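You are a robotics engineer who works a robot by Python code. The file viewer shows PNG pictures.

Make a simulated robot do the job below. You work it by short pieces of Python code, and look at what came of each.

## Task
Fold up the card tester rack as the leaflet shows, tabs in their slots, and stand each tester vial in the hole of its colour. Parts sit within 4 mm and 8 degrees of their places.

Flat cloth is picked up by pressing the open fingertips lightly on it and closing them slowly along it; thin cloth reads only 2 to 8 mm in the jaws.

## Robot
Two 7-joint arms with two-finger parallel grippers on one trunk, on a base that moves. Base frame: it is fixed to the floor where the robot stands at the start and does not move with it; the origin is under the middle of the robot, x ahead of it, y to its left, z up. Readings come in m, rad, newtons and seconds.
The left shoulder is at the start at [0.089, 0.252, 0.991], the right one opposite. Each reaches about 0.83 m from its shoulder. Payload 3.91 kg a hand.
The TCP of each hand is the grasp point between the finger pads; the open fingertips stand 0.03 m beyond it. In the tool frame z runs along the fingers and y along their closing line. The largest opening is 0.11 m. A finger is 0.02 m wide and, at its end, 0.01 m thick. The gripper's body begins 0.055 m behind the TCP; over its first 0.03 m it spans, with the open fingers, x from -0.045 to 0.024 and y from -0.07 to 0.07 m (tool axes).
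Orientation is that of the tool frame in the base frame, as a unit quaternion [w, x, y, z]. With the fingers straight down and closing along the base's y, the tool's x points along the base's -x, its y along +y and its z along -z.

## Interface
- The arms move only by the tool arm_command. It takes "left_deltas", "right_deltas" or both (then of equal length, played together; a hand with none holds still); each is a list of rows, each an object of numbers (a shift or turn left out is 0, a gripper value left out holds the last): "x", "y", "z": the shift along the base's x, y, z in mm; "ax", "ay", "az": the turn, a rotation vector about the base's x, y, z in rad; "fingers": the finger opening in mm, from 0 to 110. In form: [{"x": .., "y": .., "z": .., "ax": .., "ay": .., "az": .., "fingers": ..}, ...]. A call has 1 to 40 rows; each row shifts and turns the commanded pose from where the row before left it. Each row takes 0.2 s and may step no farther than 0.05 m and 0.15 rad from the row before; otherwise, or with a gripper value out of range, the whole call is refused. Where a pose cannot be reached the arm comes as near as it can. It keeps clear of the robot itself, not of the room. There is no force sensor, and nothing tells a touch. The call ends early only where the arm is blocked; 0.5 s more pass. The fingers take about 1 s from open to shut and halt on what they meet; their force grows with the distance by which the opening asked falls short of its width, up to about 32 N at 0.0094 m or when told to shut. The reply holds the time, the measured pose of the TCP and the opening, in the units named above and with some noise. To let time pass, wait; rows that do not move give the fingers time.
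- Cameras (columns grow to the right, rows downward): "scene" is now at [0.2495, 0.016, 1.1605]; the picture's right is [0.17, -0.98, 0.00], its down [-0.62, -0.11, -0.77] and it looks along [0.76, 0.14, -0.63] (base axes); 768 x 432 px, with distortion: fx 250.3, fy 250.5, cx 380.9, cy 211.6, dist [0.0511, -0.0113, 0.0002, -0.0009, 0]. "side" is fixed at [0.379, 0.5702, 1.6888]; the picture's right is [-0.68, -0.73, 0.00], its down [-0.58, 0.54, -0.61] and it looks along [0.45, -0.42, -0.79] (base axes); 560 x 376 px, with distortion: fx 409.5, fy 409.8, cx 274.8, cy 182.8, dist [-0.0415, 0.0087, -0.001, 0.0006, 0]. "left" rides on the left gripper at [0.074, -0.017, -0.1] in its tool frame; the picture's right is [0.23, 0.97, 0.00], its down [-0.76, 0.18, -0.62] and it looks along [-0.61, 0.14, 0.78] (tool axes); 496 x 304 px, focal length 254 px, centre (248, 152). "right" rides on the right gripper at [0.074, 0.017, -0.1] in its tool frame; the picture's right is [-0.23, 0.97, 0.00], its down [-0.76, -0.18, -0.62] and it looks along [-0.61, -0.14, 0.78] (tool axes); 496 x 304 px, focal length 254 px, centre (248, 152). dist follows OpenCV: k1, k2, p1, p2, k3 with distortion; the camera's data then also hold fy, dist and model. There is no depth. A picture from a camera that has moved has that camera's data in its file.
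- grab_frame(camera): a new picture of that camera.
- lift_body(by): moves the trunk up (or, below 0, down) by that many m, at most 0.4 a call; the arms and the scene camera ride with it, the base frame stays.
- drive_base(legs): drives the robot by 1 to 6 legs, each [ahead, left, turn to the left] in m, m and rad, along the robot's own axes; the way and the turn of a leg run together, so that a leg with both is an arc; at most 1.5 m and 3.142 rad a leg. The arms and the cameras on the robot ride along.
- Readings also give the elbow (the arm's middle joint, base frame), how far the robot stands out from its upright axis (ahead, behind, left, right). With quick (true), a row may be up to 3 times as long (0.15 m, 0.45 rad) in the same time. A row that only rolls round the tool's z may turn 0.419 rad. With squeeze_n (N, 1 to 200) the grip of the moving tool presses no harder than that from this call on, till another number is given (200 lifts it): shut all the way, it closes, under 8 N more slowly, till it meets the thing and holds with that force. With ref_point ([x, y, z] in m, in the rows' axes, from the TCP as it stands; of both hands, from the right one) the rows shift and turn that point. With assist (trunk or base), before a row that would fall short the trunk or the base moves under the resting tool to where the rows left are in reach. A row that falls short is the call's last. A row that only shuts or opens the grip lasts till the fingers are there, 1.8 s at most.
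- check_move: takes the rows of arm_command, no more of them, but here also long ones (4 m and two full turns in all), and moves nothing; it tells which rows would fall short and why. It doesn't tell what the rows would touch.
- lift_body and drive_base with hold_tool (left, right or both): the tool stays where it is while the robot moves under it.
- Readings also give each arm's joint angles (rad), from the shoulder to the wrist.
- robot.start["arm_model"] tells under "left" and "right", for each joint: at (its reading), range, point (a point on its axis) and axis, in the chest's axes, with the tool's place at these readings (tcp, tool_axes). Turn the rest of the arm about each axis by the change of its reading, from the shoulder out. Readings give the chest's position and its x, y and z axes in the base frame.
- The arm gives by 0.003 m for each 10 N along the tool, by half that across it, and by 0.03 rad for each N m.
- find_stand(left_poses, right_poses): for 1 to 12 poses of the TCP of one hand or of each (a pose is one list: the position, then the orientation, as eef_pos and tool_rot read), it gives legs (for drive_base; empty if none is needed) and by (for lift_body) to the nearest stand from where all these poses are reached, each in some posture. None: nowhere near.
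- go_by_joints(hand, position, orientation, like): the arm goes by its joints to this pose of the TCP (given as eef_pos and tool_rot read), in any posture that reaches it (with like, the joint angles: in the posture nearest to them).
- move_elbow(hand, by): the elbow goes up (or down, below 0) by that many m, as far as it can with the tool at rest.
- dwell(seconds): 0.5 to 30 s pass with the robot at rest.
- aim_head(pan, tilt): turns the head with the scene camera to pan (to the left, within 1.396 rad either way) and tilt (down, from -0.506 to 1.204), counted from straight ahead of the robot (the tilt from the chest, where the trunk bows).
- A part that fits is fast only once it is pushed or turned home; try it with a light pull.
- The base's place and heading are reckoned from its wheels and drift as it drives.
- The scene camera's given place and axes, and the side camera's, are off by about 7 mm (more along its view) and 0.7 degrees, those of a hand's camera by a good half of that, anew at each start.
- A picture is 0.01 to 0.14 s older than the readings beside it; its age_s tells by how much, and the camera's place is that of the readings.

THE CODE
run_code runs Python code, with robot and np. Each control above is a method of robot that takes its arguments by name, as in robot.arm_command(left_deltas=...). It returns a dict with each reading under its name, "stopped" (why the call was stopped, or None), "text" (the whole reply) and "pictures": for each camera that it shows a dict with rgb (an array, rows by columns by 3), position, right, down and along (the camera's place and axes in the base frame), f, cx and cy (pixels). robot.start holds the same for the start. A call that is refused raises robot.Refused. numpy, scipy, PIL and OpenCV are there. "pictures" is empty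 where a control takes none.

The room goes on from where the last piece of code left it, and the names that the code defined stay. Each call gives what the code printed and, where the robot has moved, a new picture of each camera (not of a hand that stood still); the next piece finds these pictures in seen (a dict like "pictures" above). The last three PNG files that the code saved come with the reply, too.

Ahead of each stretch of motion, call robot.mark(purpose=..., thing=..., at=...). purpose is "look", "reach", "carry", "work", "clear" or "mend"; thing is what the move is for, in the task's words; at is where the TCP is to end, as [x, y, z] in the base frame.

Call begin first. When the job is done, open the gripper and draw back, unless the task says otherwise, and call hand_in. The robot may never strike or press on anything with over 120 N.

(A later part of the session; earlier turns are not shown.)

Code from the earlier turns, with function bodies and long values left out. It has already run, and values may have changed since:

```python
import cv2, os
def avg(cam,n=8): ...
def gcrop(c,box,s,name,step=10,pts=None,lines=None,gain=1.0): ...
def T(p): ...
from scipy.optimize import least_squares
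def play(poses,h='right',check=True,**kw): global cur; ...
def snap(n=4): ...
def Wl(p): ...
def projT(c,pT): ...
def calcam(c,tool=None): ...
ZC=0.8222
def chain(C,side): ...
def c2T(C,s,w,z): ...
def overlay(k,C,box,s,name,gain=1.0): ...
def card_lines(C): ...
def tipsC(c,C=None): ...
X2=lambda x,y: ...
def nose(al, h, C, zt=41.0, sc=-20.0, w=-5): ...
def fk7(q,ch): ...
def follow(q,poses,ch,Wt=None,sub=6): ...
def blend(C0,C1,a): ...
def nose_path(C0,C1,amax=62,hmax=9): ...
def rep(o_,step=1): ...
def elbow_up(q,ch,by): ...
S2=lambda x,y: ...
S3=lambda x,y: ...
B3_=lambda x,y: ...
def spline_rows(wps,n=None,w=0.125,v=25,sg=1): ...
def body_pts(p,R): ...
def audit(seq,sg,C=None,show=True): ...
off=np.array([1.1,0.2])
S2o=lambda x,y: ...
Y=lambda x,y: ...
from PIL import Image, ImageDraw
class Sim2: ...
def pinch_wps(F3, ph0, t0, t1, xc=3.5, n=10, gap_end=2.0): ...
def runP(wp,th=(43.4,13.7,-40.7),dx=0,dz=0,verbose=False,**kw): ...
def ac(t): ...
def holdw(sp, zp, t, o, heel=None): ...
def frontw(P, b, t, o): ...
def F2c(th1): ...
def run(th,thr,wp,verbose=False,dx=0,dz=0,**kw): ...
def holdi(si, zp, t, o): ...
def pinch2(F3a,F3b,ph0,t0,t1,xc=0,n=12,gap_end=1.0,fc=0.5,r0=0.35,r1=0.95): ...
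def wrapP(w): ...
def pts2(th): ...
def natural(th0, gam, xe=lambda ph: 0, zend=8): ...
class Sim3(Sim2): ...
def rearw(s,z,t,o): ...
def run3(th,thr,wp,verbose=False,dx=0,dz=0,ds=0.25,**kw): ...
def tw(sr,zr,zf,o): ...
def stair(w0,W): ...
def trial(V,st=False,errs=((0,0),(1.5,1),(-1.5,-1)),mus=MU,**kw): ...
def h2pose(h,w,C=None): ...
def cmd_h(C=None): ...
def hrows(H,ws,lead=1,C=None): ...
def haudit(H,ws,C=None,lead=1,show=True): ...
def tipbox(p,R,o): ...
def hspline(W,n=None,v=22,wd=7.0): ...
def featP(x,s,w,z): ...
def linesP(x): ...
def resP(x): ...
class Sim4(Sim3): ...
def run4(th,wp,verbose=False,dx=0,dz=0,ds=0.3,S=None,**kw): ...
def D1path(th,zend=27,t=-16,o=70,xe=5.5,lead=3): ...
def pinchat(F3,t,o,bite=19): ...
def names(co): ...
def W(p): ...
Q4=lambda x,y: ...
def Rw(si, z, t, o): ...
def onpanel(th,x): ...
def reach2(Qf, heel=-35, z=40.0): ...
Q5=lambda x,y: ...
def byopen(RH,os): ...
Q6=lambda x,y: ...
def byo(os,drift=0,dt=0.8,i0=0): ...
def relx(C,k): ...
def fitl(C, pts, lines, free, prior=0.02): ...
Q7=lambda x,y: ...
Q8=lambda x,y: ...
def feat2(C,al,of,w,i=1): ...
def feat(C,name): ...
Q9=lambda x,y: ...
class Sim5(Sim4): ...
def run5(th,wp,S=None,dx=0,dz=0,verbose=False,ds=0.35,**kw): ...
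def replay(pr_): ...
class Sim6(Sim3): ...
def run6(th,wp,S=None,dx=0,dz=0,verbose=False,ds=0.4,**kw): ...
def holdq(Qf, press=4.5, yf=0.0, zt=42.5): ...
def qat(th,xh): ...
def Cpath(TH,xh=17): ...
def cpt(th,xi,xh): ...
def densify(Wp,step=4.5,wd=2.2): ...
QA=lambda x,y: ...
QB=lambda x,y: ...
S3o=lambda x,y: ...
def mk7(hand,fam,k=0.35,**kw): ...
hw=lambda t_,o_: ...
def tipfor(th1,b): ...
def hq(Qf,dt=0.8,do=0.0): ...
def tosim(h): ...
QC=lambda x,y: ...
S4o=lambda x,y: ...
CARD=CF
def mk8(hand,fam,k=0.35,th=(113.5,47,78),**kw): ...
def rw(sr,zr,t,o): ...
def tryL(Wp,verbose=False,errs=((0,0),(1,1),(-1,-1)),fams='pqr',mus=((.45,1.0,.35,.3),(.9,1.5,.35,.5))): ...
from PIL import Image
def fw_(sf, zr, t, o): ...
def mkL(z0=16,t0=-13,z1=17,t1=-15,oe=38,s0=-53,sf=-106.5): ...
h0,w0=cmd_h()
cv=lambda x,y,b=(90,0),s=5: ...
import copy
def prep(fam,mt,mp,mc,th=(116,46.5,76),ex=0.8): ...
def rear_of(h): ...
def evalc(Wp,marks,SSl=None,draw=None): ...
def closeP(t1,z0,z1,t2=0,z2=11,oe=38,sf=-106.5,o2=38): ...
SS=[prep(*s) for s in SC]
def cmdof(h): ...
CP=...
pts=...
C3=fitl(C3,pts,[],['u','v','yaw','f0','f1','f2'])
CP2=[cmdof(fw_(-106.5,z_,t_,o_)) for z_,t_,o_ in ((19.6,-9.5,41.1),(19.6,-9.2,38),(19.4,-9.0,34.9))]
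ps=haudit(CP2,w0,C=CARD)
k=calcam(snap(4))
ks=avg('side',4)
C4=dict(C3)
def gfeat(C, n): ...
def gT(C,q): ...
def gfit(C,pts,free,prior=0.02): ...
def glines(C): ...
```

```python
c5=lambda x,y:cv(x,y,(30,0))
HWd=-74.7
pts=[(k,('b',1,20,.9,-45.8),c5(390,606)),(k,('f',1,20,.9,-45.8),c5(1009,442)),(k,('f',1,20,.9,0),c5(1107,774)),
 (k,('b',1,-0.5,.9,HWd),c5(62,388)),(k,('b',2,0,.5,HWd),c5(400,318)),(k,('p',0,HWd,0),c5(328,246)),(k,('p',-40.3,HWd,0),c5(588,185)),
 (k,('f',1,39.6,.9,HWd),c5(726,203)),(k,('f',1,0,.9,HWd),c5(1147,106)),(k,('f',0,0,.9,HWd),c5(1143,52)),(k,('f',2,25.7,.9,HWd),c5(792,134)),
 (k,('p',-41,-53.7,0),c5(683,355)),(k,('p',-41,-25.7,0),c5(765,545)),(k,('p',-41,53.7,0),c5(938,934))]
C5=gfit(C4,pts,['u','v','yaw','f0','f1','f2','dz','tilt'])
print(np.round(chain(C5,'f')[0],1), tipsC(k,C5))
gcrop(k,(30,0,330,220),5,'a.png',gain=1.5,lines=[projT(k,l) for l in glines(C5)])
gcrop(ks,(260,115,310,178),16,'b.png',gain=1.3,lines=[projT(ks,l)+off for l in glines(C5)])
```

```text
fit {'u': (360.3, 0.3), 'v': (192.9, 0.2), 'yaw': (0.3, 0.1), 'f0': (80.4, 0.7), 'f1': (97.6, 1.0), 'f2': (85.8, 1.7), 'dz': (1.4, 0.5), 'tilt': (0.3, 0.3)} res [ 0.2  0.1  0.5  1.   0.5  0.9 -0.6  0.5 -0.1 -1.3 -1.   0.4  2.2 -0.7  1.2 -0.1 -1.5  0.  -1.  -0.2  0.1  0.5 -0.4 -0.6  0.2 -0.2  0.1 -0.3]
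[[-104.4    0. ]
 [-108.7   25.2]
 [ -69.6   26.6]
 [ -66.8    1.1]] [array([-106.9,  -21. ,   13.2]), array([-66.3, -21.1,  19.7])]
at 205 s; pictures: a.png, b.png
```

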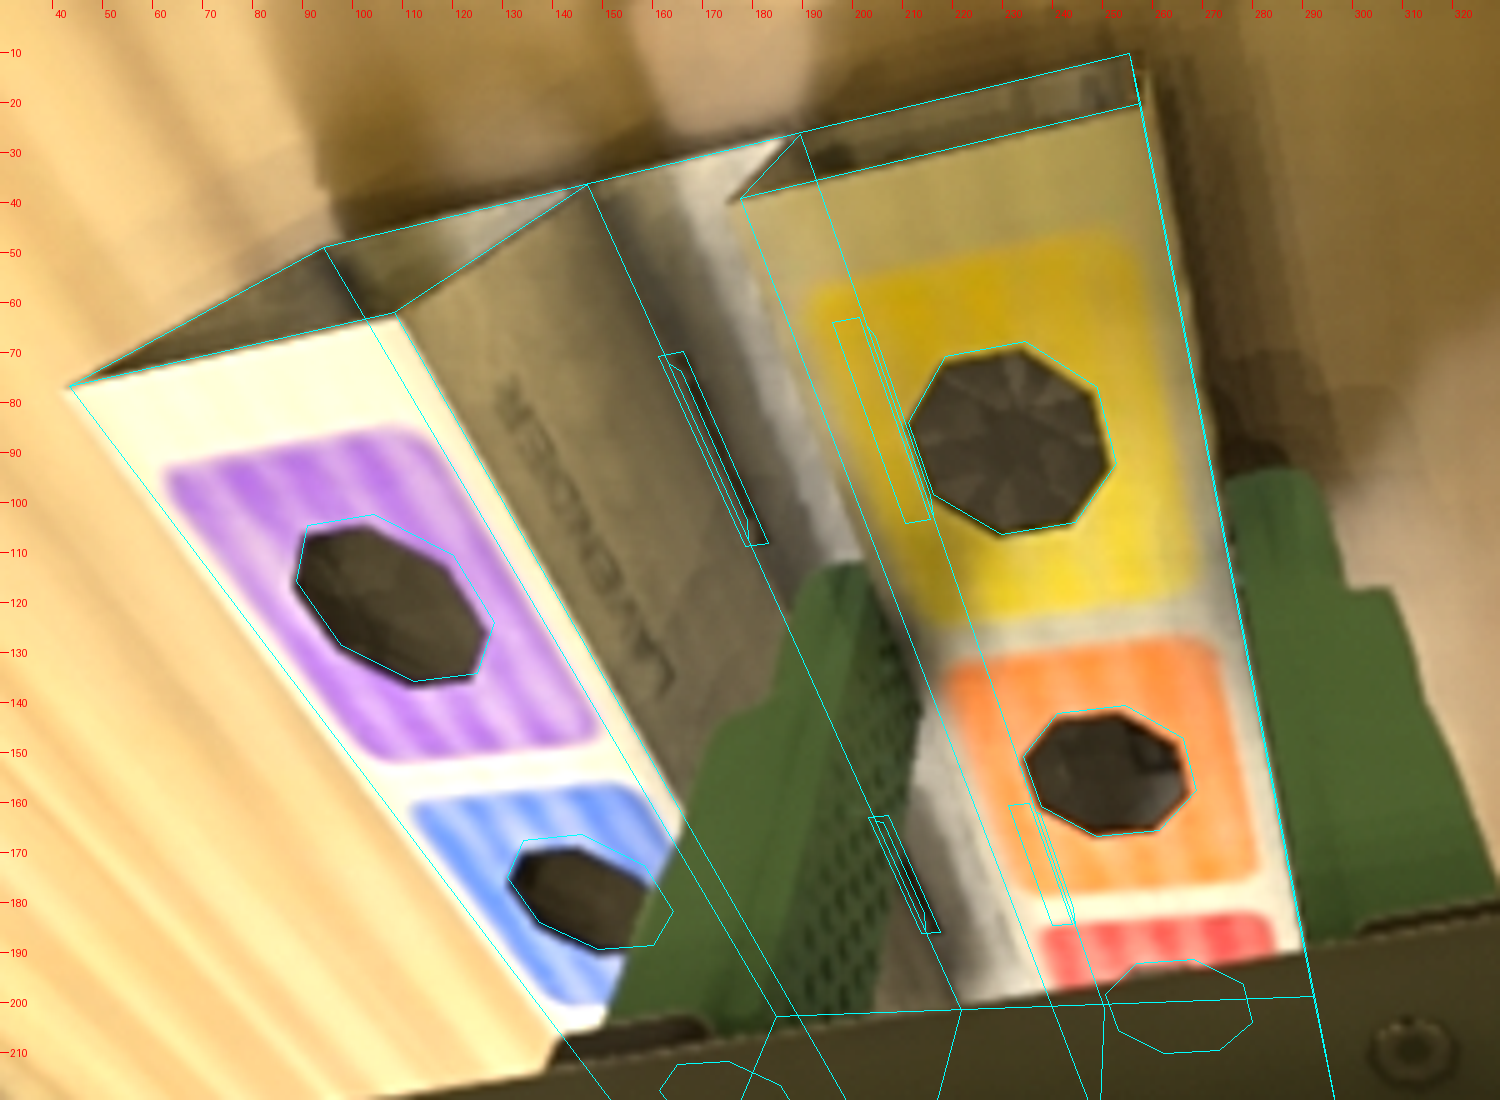

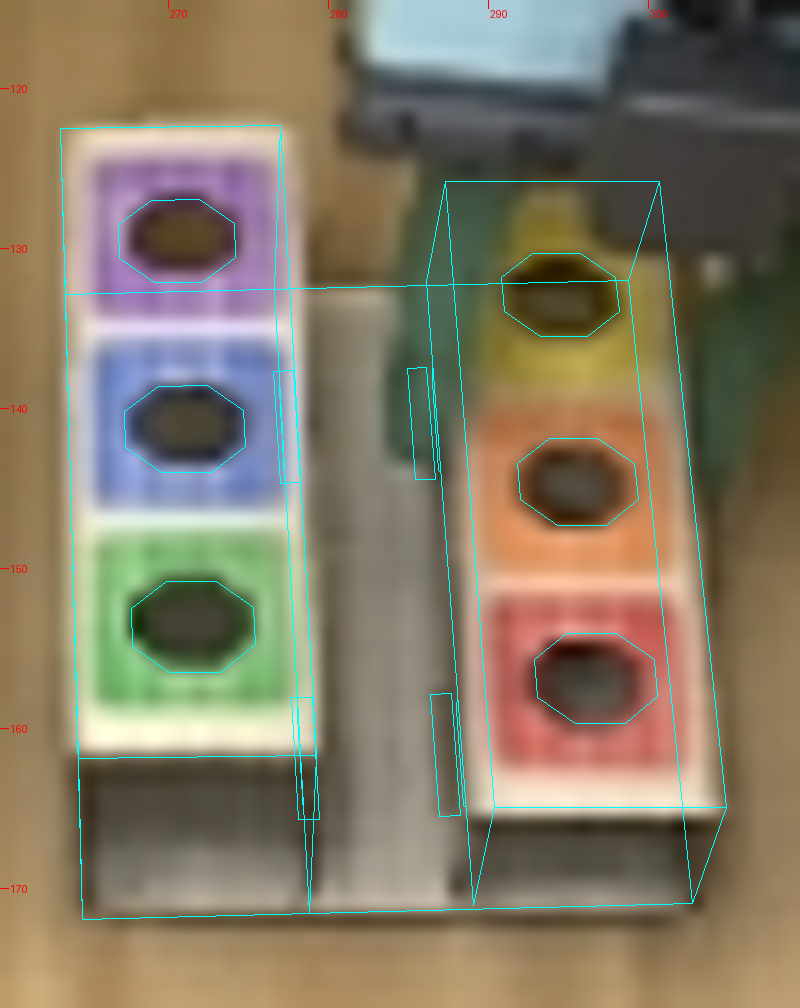

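```python
k=calcam(snap(16)); ks=avg('side',16)
def plane_img(c,C,w,box,s,o=(0,0)):
    ss=np.arange(box[0],box[1],1/s); zz=np.arange(box[3],box[2],-1/s); Sg,Zg=np.meshgrid(ss,zz)
    px=projT(c,gT(C,np.stack([Sg.ravel(),np.full(Sg.size,w),Zg.ravel()],1)))+np.array(o)
    return cv2.remap(c['rgb'].astype(np.float32),px[:,0].reshape(Sg.shape).astype(np.float32),px[:,1].reshape(Sg.shape).astype(np.float32),cv2.INTER_CUBIC)
def show_plane(c,C,w,box,s,name,gain=1.5,o=(0,0),gam=1.0):
    a=plane_img(c,C,w,box,s,o); a=255*np.clip(a*gain/255,0,1)**gam; im=Image.fromarray(a.astype(np.uint8)); d=ImageDraw.Draw(im)
    for s_ in range(int(box[0]//5+1)*5,int(box[1]),5):
        x=(s_-box[0])*s; d.line([(x,im.height-10),(x,im.height)],fill=(255,0,0)); d.text((x-8,im.height-22),str(s_),fill=(255,0,0)); y=box[3]*s; d.line([(x,y-4),(x,y+4)],fill=(0,255,255))
    for z_ in range(0,int(box[3]),5):
        y=(box[3]-z_)*s; d.line([(0,y),(10,y)],fill=(255,0,0)); d.text((12,y-5),str(z_),fill=(255,0,0))
    im.save(name)
show_plane(k,C5,-74.7,(-115,8,-10,48),12,'a.png',gain=1.4,gam=0.8)
show_plane(ks,C5,74.7,(-115,8,-10,48),12,'b.png',gain=1.2,o=off,gam=0.8)
gcrop(k,(160,10,220,50),24,'c.png',gain=1.4)
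print(np.round((T(k['position'])*1000-np.array([C5['u'],C5['v'],ZC*1000])),1))
```

```text
[-129.   -98.9  148.4]
at 205 s; pictures: a.png, b.png, c.png
```

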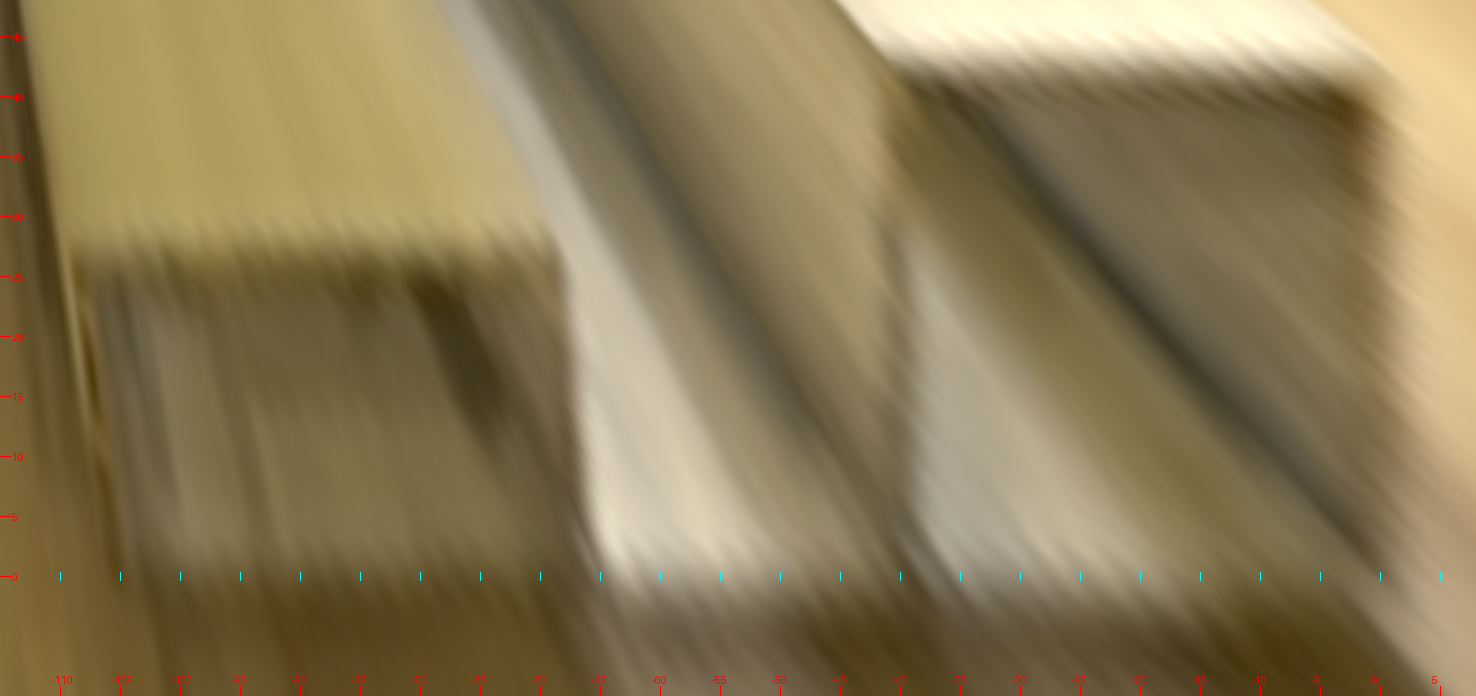

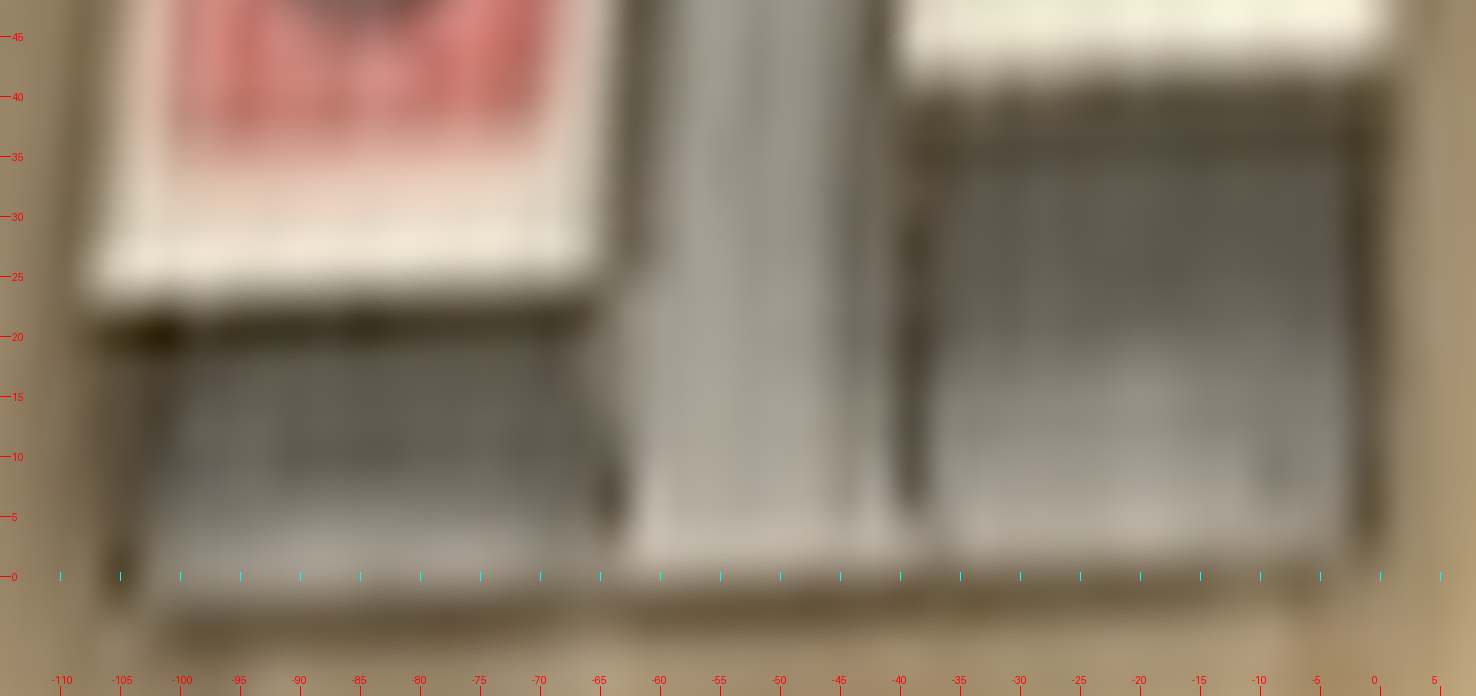

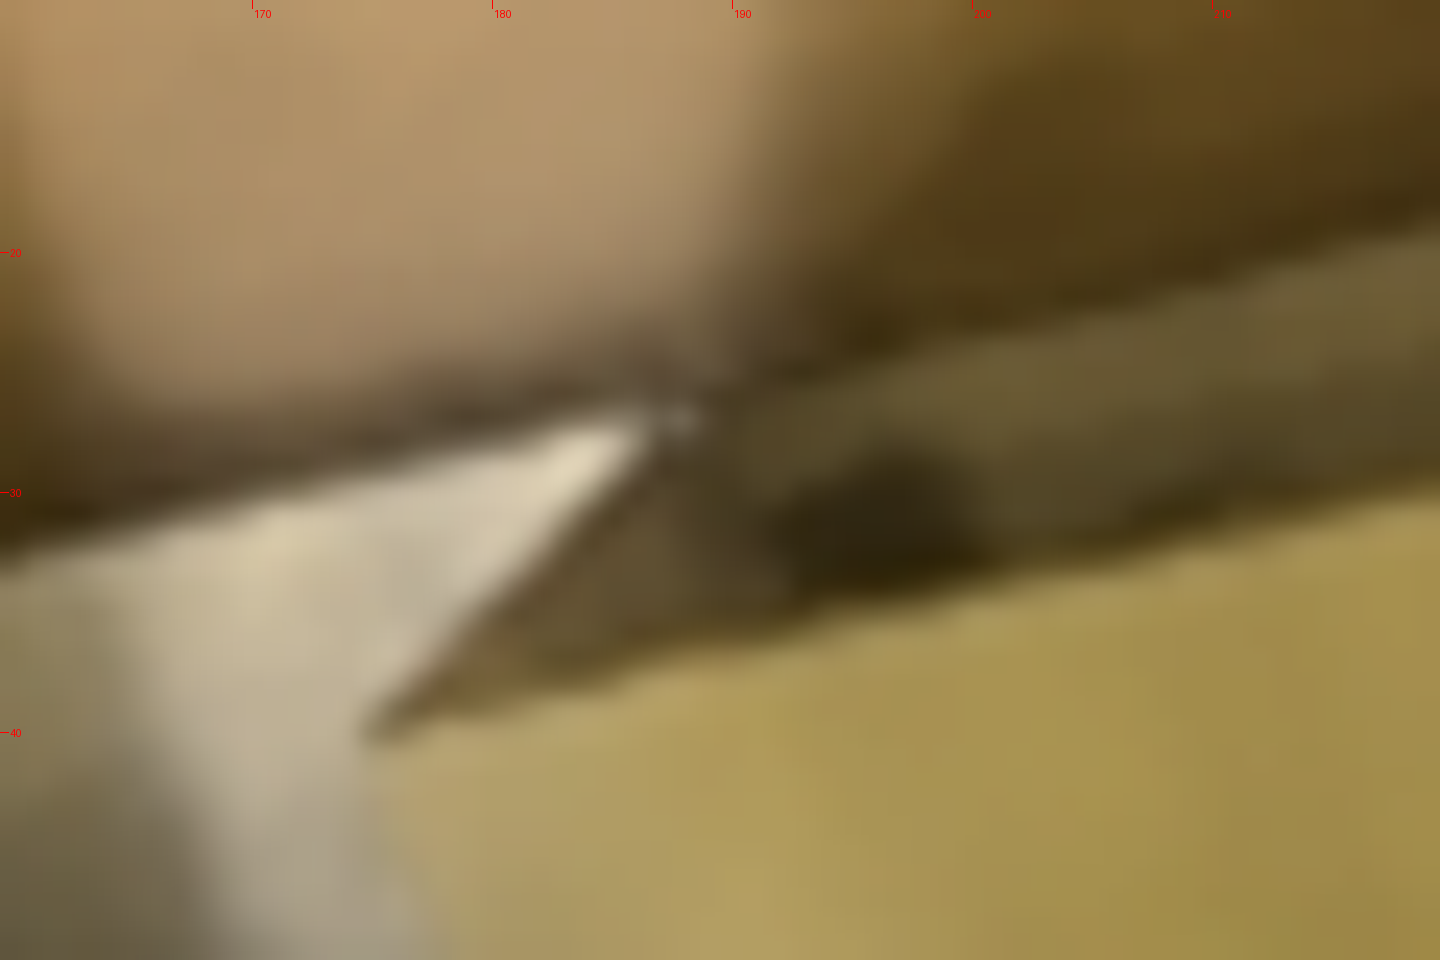

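```python
CPa=CP[:5]+[fw_(-106.5,z_,t_,o_) for z_,t_,o_ in ((19.6,-9.5,41.1),(19.6,-9.2,38),(19.4,-9.0,34.9))]
S2=[]
for S0 in SS:
    S=copy.deepcopy(S0)
    for h in CPa: S.go(h,ds=0.25)
    S.Fmax=0; S2.append(S)
h_now=CPa[-1]; print(np.round(h_now,1), np.round(cmd_h()[0],1))
def finP(o,zf,te=0.5,n=4):
    return [[h_now[0]+1.0*f,h_now[1]+(zf-h_now[1])*min(1,f*1.15),h_now[2]+(te-h_now[2])*f,o] for f in np.linspace(0,1,n+1)[1:]]
for o_,zf in ((38,10),(38,7),(34.9,5)):
    print(o_,zf); evalc(finP(o_,zf),(1,3),SSl=S2)
```

```text
[-89.3  16.7  -9.   34.9] [-89.6  15.6  -9.   34.9]
38 10
('p', 0.7, 1.0, 0.3) [90 90 91] [-64.9  -2. ] b4 dz-0.2 F20 | [90 90 91] [-64.9  -2.1] b-0 dz0.3 F20
('p', 1.0, 1.2, 0.35) [83 97 84] [-64.9  -2.2] b-1 dz1.3 F15 | [88 92 89] [-65.   -2.2] b-0 dz0.7 F15
('p', 1.4, 1.5, 0.5) [83 96 77] [-60.8  -0.3] b-2 dz3.2 F24 | [87 91 82] [-60.8  -0.4] b-2 dz2.4 F26
('q', 0.7, 1.0, 0.3) [88 92 90] [-64.9  -2. ] b2 dz-0.1 F21 | [89 91 90] [-64.9  -2. ] b-0 dz0.3 F21
('q', 1.0, 1.2, 0.35) [83 97 85] [-64.9  -2.2] b-1 dz1.2 F16 | [88 92 89] [-65.   -2.2] b-0 dz0.6 F16
('q', 1.4, 1.5, 0.5) [84 95 78] [-60.7  -0.3] b-2 dz2.8 F24 | [88 90 82] [-60.7  -0.4] b-1 dz2.1 F25
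('r', 0.7, 1.0, 0.3) [84 97 85] [-64.9  -2.2] b-1 dz1.1 F16 | [88 92 90] [-65.   -2.1] b-0 dz0.5 F16
('r', 1.0, 1.2, 0.35) [83 97 85] [-64.9  -2.2] b-1 dz1.6 F16 | [88 92 89] [-65.   -2.2] b-0 dz0.7 F16
('r', 1.4, 1.5, 0.5) [83 97 84] [-64.9  -2.3] b-1 dz1.9 F15 | [88 92 89] [-65.   -2.3] b-1 dz0.9 F15
38 7
('p', 0.7, 1.0, 0.3) [89 91 91] [-64.9  -2. ] b3 dz-0.3 F20 | [89 90 91] [-65.   -1.9] b0 dz-0.1 F20
('p', 1.0, 1.2, 0.35) [83 97 85] [-64.9  -2.1] b-0 dz0.6 F15 | [88 92 89] [-65.  -2.] b-0 dz0.1 F15
('p', 1.4, 1.5, 0.5) [83 96 77] [-60.8  -0.3] b-1 dz1.6 F24 | [89 89 84] [-60.9  -0.4] b-0 dz-0.0 F27
('q', 0.7, 1.0, 0.3) [88 92 89] [-64.9  -2. ] b1 dz-0.3 F21 | [89 91 90] [-65.   -1.9] b0 dz-0.1 F21
('q', 1.0, 1.2, 0.35) [83 97 85] [-64.9  -2.1] b-0 dz0.5 F16 | [88 92 89] [-65.  -2.] b-0 dz0.1 F16
('q', 1.4, 1.5, 0.5) [84 95 78] [-60.7  -0.3] b-1 dz1.3 F24 | [89 89 84] [-60.8  -0.4] b-0 dz-0.1 F26
('r', 0.7, 1.0, 0.3) [84 96 85] [-64.9  -2.1] b-0 dz0.4 F16 | [88 91 90] [-65.   -1.9] b0 dz-0.0 F16
('r', 1.0, 1.2, 0.35) [84 96 85] [-64.9  -2.2] b-0 dz0.6 F16 | [88 92 90] [-65.   -2.1] b-0 dz0.2 F16
('r', 1.4, 1.5, 0.5) [84 97 85] [-64.9  -2.2] b-1 dz0.8 F16 | [88 92 89] [-65.   -2.2] b-0 dz0.4 F16
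34.9 5
('p', 0.7, 1.0, 0.3) [89 91 90] [-65.  -2.] b3 dz-0.4 F20 | [89 91 91] [-65.  -2.] b0 dz-0.1 F20
('p', 1.0, 1.2, 0.35) [83 97 84] [-64.9  -2.3] b-1 dz0.8 F20 | [88 92 90] [-65.   -2.1] b-0 dz0.2 F21
('p', 1.4, 1.5, 0.5) [83 96 77] [-60.7  -0.4] b-1 dz1.8 F33 | [89 90 83] [-60.7  -0.7] b-0 dz-0.0 F38
('q', 0.7, 1.0, 0.3) [87 93 88] [-64.9  -2. ] b1 dz-0.3 F21 | [88 91 90] [-65.  -2.] b0 dz-0.1 F21
('q', 1.0, 1.2, 0.35) [83 97 84] [-64.9  -2.3] b-1 dz0.8 F20 | [88 92 90] [-65.   -2.1] b-0 dz0.2 F21
('q', 1.4, 1.5, 0.5) [84 95 77] [-60.6  -0.5] b-1 dz1.8 F32 | [89 89 83] [-60.7  -0.6] b-0 dz-0.1 F37
('r', 0.7, 1.0, 0.3) [83 97 85] [-64.9  -2.2] b-0 dz0.6 F19 | [89 91 90] [-65.  -2.] b-0 dz-0.0 F20
('r', 1.0, 1.2, 0.35) [83 97 84] [-64.9  -2.3] b-1 dz0.9 F19 | [88 92 90] [-65.   -2.1] b-0 dz0.2 F20
('r', 1.4, 1.5, 0.5) [83 97 84] [-64.9  -2.4] b-1 dz1.2 F19 | [88 92 89] [-65.   -2.3] b-0 dz0.6 F19
at 205 s; pictures: none, as the robot has not moved
```

```python
FP=[cmdof(h) for h in finP(34.9,5.5,te=1.5,n=5)]
ps=haudit(FP,w0,C=CARD)
robot.mark(purpose='work',thing='front flap of the card rack: square it and press the tabs home',at=Wl(ps[-1][0]))
r=play(ps)
k=calcam(snap(8)); ks=avg('side',8)
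C6=dict(C5); C6.update(f=[90,90,90],dz=0,tilt=0)
print(tipsC(k,C6))
gcrop(k,(30,0,330,220),5,'a.png',gain=1.5,lines=[projT(k,l) for l in glines(C6)])
show_plane(k,C6,-74.7,(-115,8,-10,48),12,'b.png',gain=1.4,gam=0.8)
show_plane(ks,C6,74.7,(-115,8,-10,48),12,'c.png',gain=1.2,o=off,gam=0.8)
```

```text
[-89.4  12.9  -6.9  34.9] None ff 5.9 rf 0.0 body 61.9 arm 96 q [-0.02  2.05 -1.07  1.49  0.03  0.43  0.88]
[-89.2  10.3  -4.8  34.9] None ff 4.9 rf 0.0 body 57.4 arm 93 q [-0.08  2.05 -1.03  1.46  0.01  0.47  0.91]
[-89.    7.8  -2.7  34.9] None ff 4.0 rf 0.0 body 53.0 arm 90 q [-0.13  2.04 -0.99  1.42 -0.01  0.52  0.94]
[-88.8   5.2  -0.6  34.9] None ff 2.9 rf 0.0 body 48.4 arm 88 q [-0.19  2.03 -0.95  1.38 -0.02  0.57  0.97]
[-88.6   4.3   1.5  34.9] None ff 2.6 rf 0.0 body 45.2 arm 87 q [-0.24  2.03 -0.91  1.34 -0.04  0.62  0.99]
every row is in reach
t 206.3 stop None cmd [275.3 168.2 856.5] err mm [-1.1  2.6  6.6] rot err [-0.0069 -0.0075  0.0019] open 42.0 / 34.9
   elbow [0.1179 0.2815 1.288 ] q [-0.23  2.05 -0.92  1.36 -0.03  0.61  0.99] chest [-0.3244  0.6492  1.1958] base [-0.3427  0.6295 39.0782]
   EXTRA ["right joints allow a turn about the tool's z of: [2.618, -4.538]"]
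[array([-107.8,  -21.9,   11.3]), array([-65.8, -21.9,  10.5])]
at 206 s; pictures: scene, right, side, a.png, b.png, c.png
```

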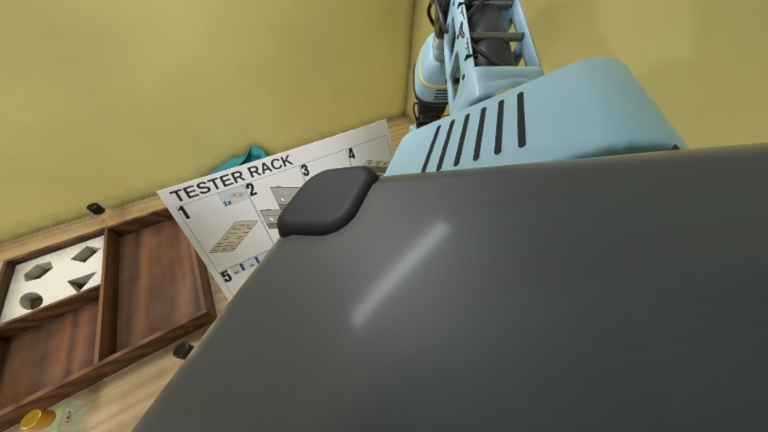

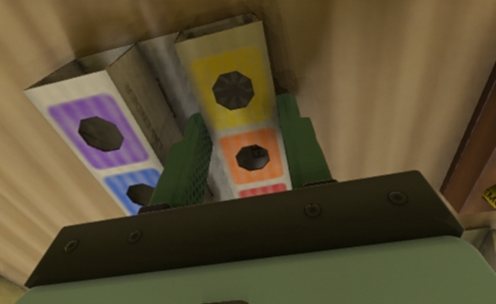

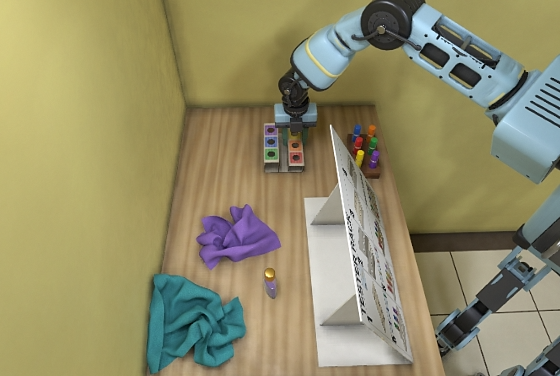

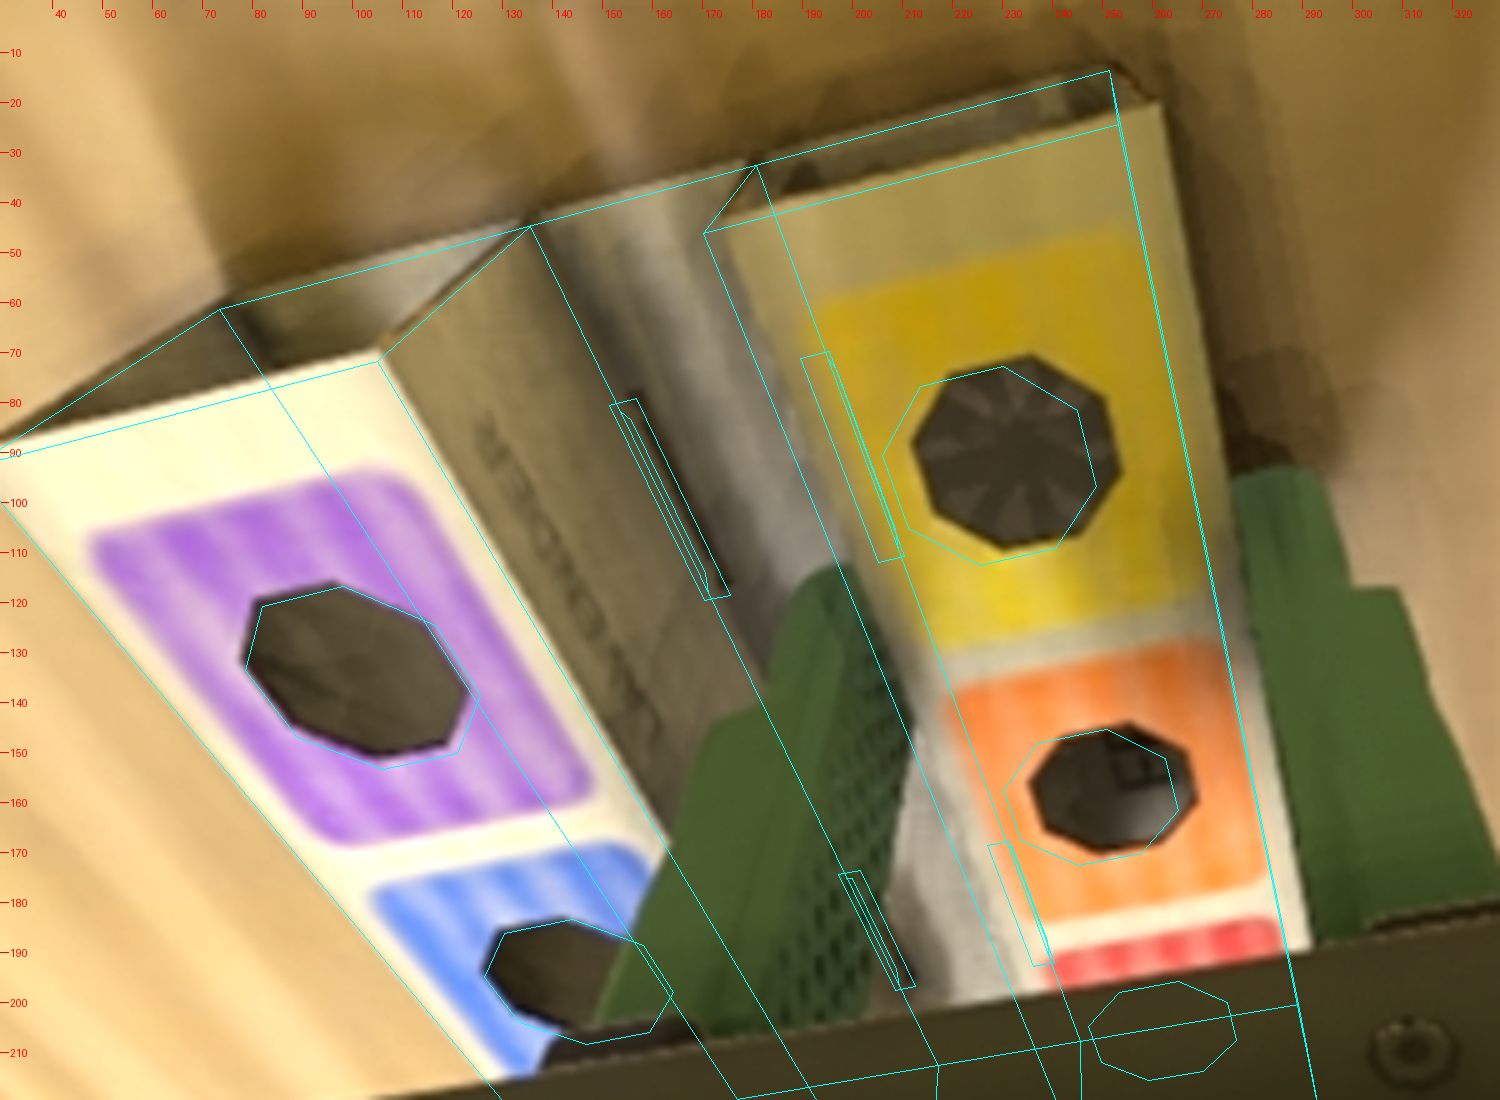

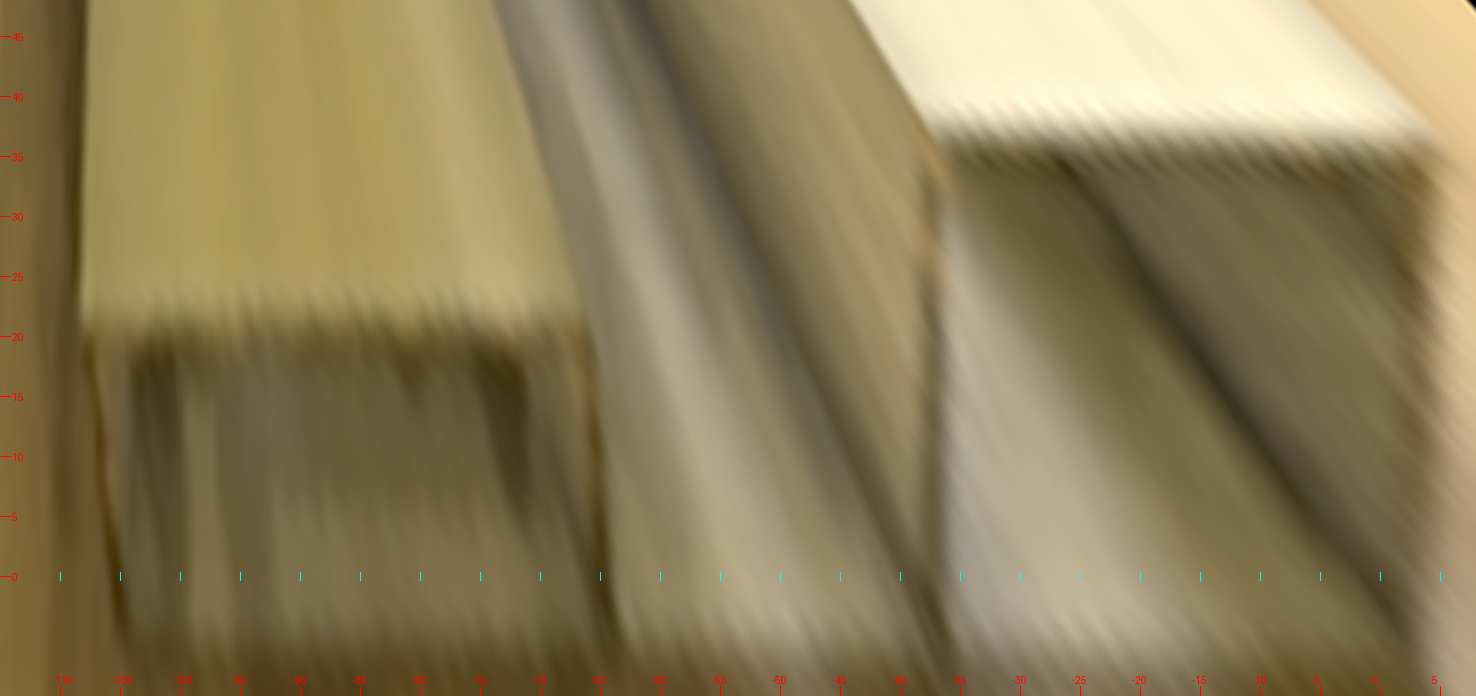

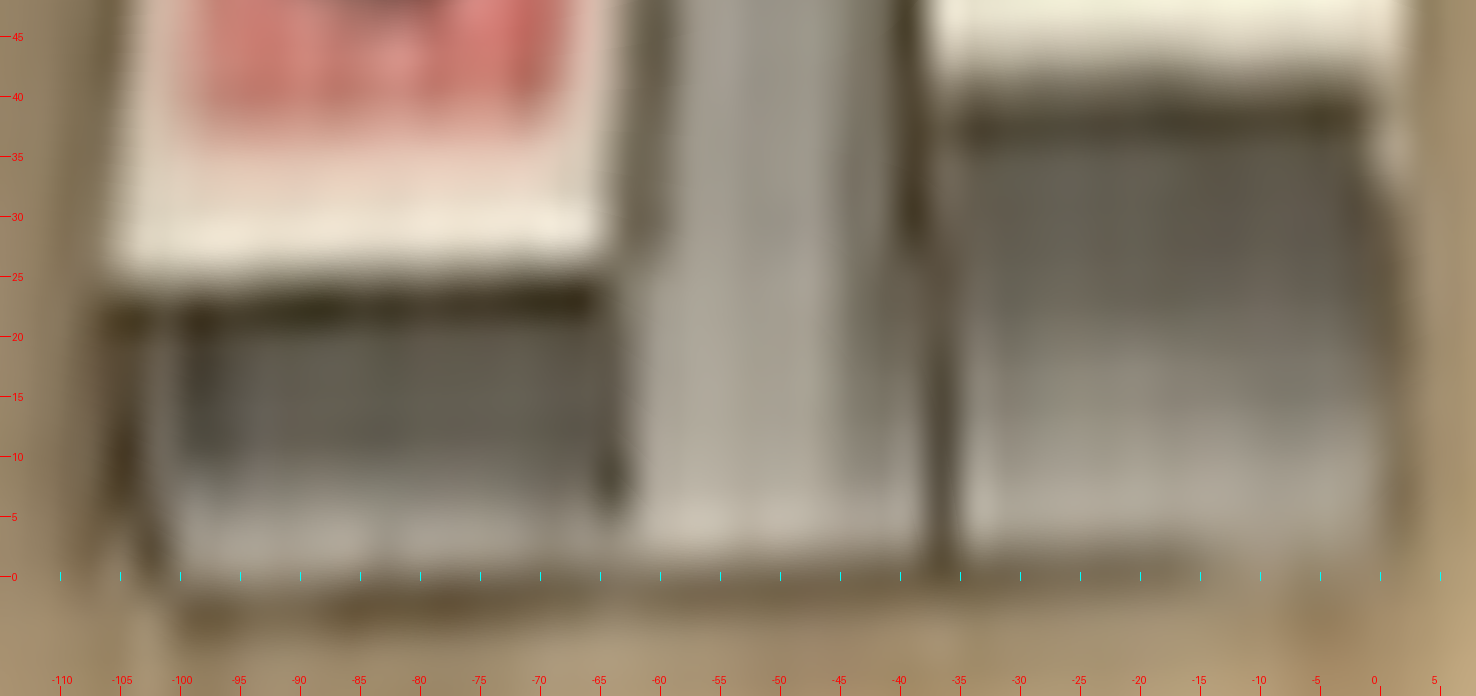

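```python
pts=[(k,('b',1,20,.9,-45.8),c5(357,669)),(k,('f',1,20,.9,-45.8),c5(1016,452)),(k,('f',1,20,.9,0),c5(1113,787)),
 (k,('b',2,0,.5,HWd),c5(378,348)),(k,('p',0,HWd,0),c5(225,298)),(k,('p',-39.6,HWd,0),c5(532,214)),
 (k,('f',1,40.2,.9,HWd),c5(722,216)),(k,('f',1,-0.7,.9,HWd),c5(1161,101)),(k,('f',0,0,.9,HWd),c5(1115,62)),(k,('f',2,25.7,.5,HWd),c5(755,157)),
 (k,('p',-41,-53.7,0),c5(641,392)),(k,('p',-41,-25.7,0),c5(731,581))]
C7=gfit(C6,pts,['u','v','yaw','f0','f1','f2','dz','tilt'])
print(np.round(chain(C7,'f')[0],1), tipsC(k,C7))
gcrop(k,(30,0,330,220),5,'a.png',gain=1.5,lines=[projT(k,l) for l in glines(C7)])
show_plane(k,C7,-74.7,(-115,8,-10,48),12,'b.png',gain=1.6,gam=0.8)
gcrop(k,(160,0,280,60),12,'c.png',gain=2.5)
```

```text
fit {'u': (360.4, 0.3), 'v': (192.4, 0.2), 'yaw': (0.4, 0.1), 'f0': (81.5, 0.7), 'f1': (99.1, 1.1), 'f2': (81.9, 1.7), 'dz': (-0.8, 0.5), 'tilt': (-1.0, 0.3)} res [ 0.3  0.6  0.4  0.5  0.5  0.1  0.  -0.3  0.3 -0.2  1.2 -0.1  0.2  0.  -0.6  0.4 -0.3 -0.6 -0.1 -0.5 -1.4 -0.8 -0.7  0.7]
[[-104.4    0. ]
 [-108.2   25.3]
 [ -69.1   24.9]
 [ -65.7   -0.6]] [array([-107.9,  -21.1,   11.3]), array([-65.9, -21.2,  10.5])]
at 206 s; pictures: a.png, b.png, c.png
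```

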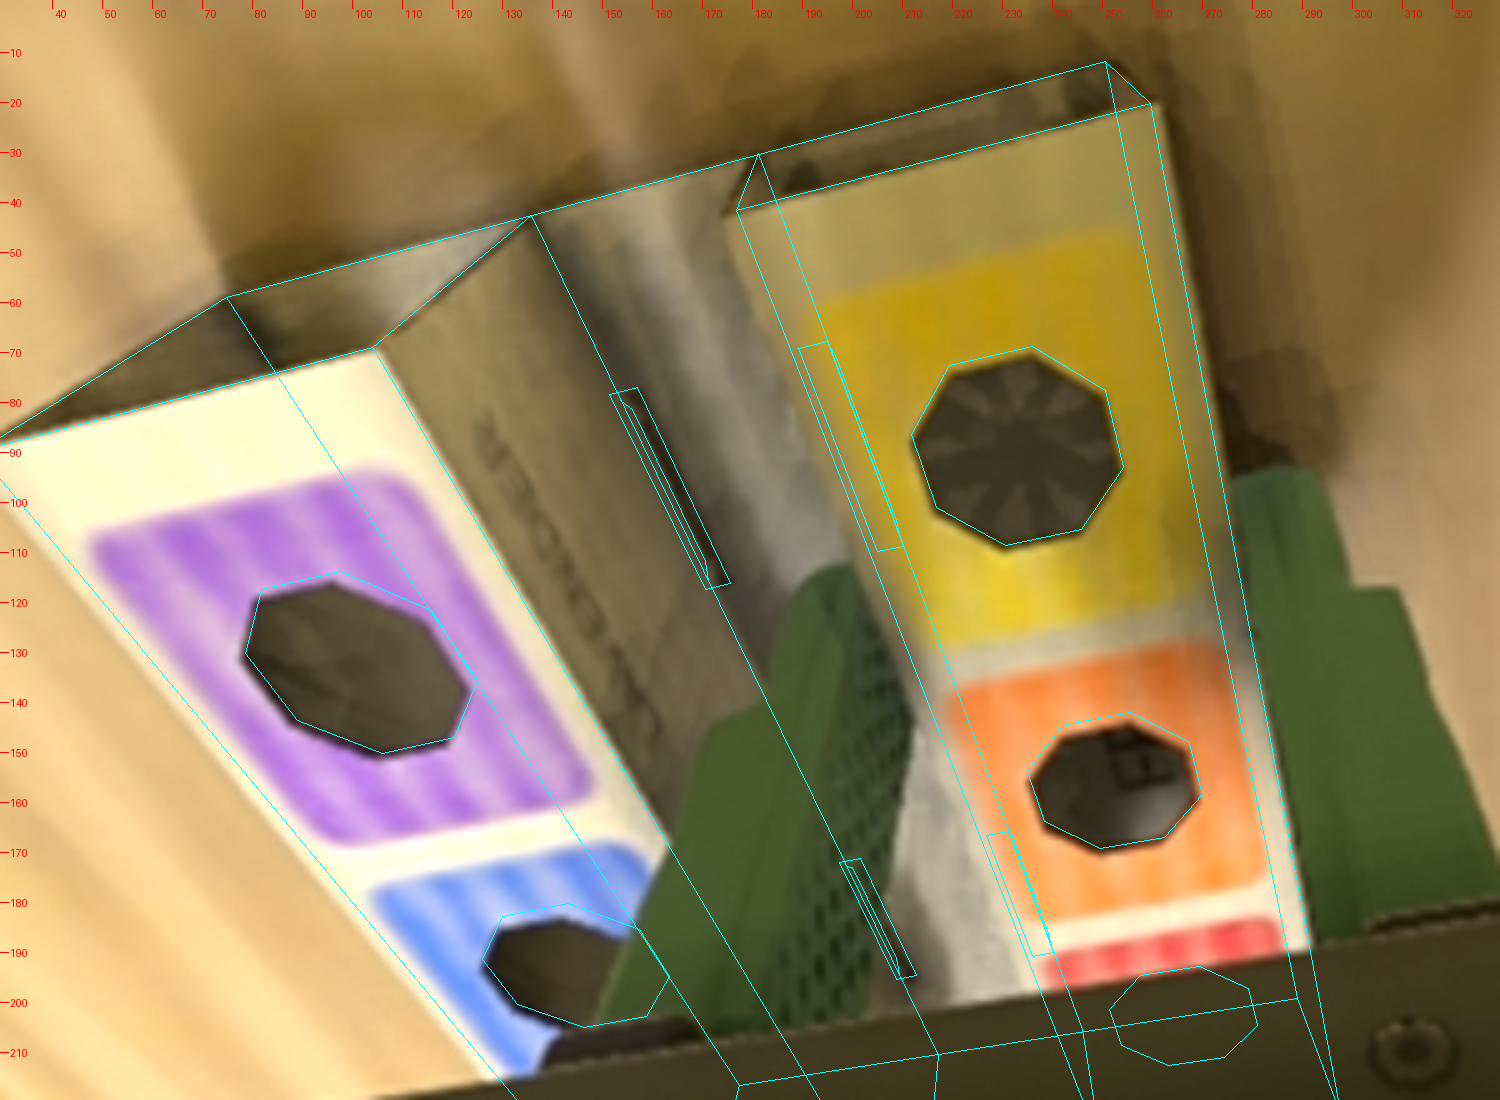

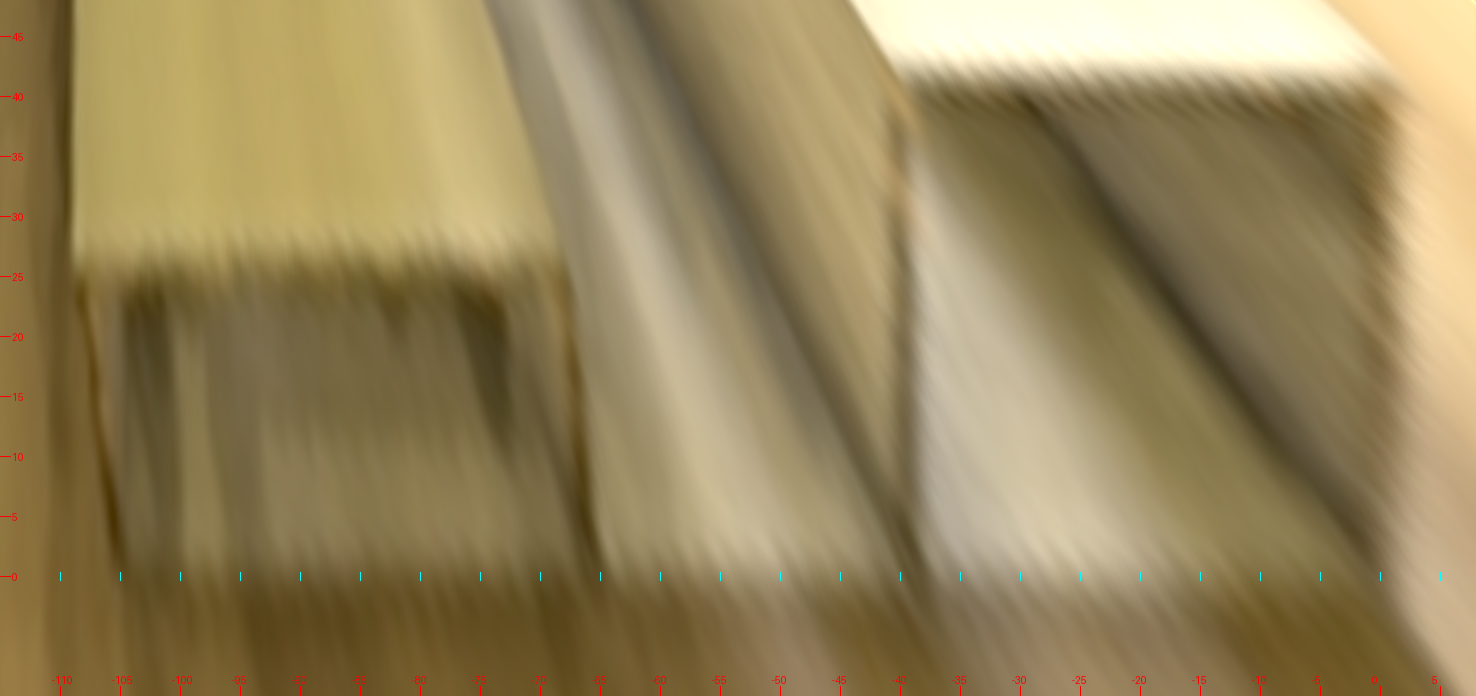

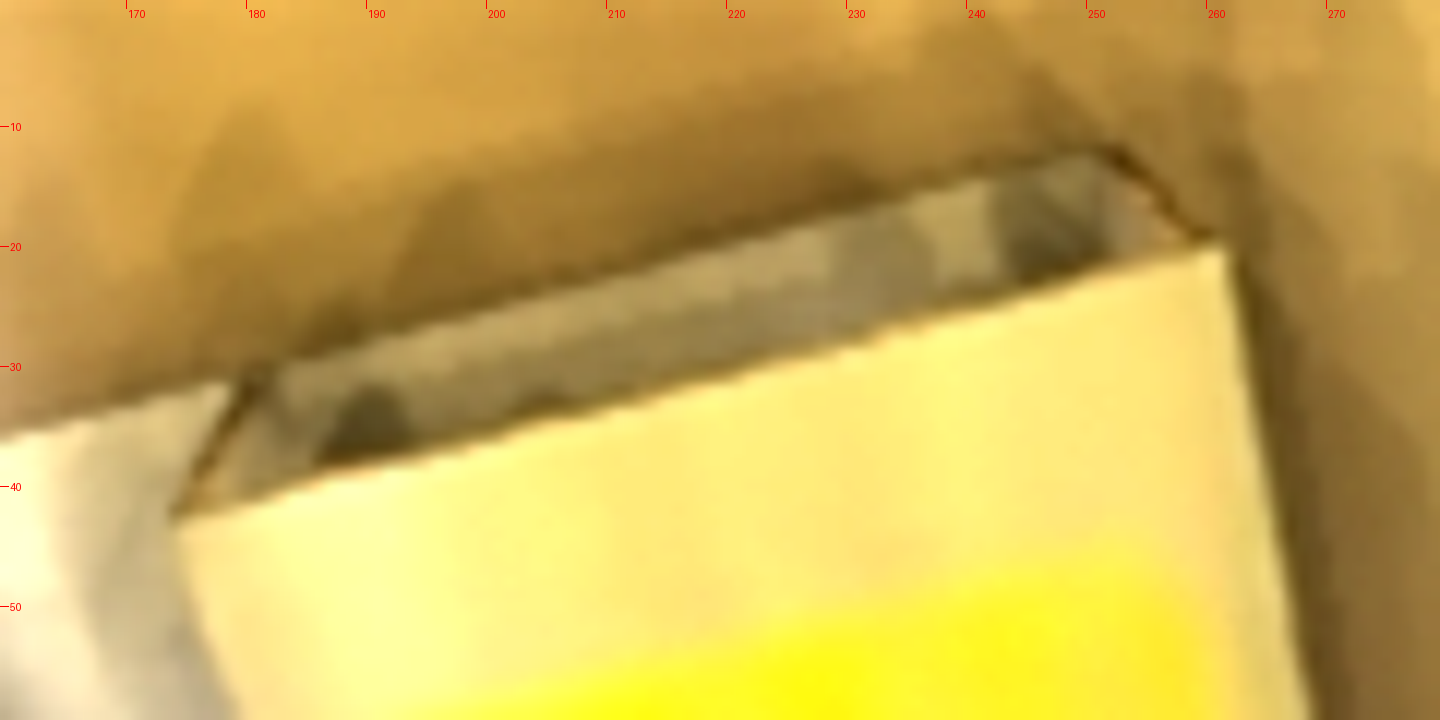

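```python
h0,w0=cmd_h()
p_,R_=h2pose(h0,w0)
k_before=k
r=play([[p_,R_,30.0]])
k=calcam(snap(8)); ks=avg('side',8)
print(tipsC(k,C7))
show_plane(k,C7,-74.7,(-115,8,-10,48),12,'b.png',gain=1.6,gam=0.8)
gcrop(k,(160,0,280,60),12,'c.png',gain=2.5)
```

```text
t 206.9 stop None cmd [275.3 168.2 856.5] err mm [-1.1  2.6  6.6] rot err [-0.0069 -0.0075  0.0019] open 41.9 / 30.0
   elbow [0.1179 0.2815 1.288 ] q [-0.23  2.05 -0.92  1.36 -0.03  0.61  0.99] chest [-0.3244  0.6492  1.1958] base [-0.3427  0.6296 39.0782]
   EXTRA ["right joints allow a turn about the tool's z of: [2.618, -4.538]"]
[array([-107.9,  -21.1,   11.3]), array([-66. , -21.2,  10.5])]
at 207 s; pictures: scene, side, b.png, c.png
```

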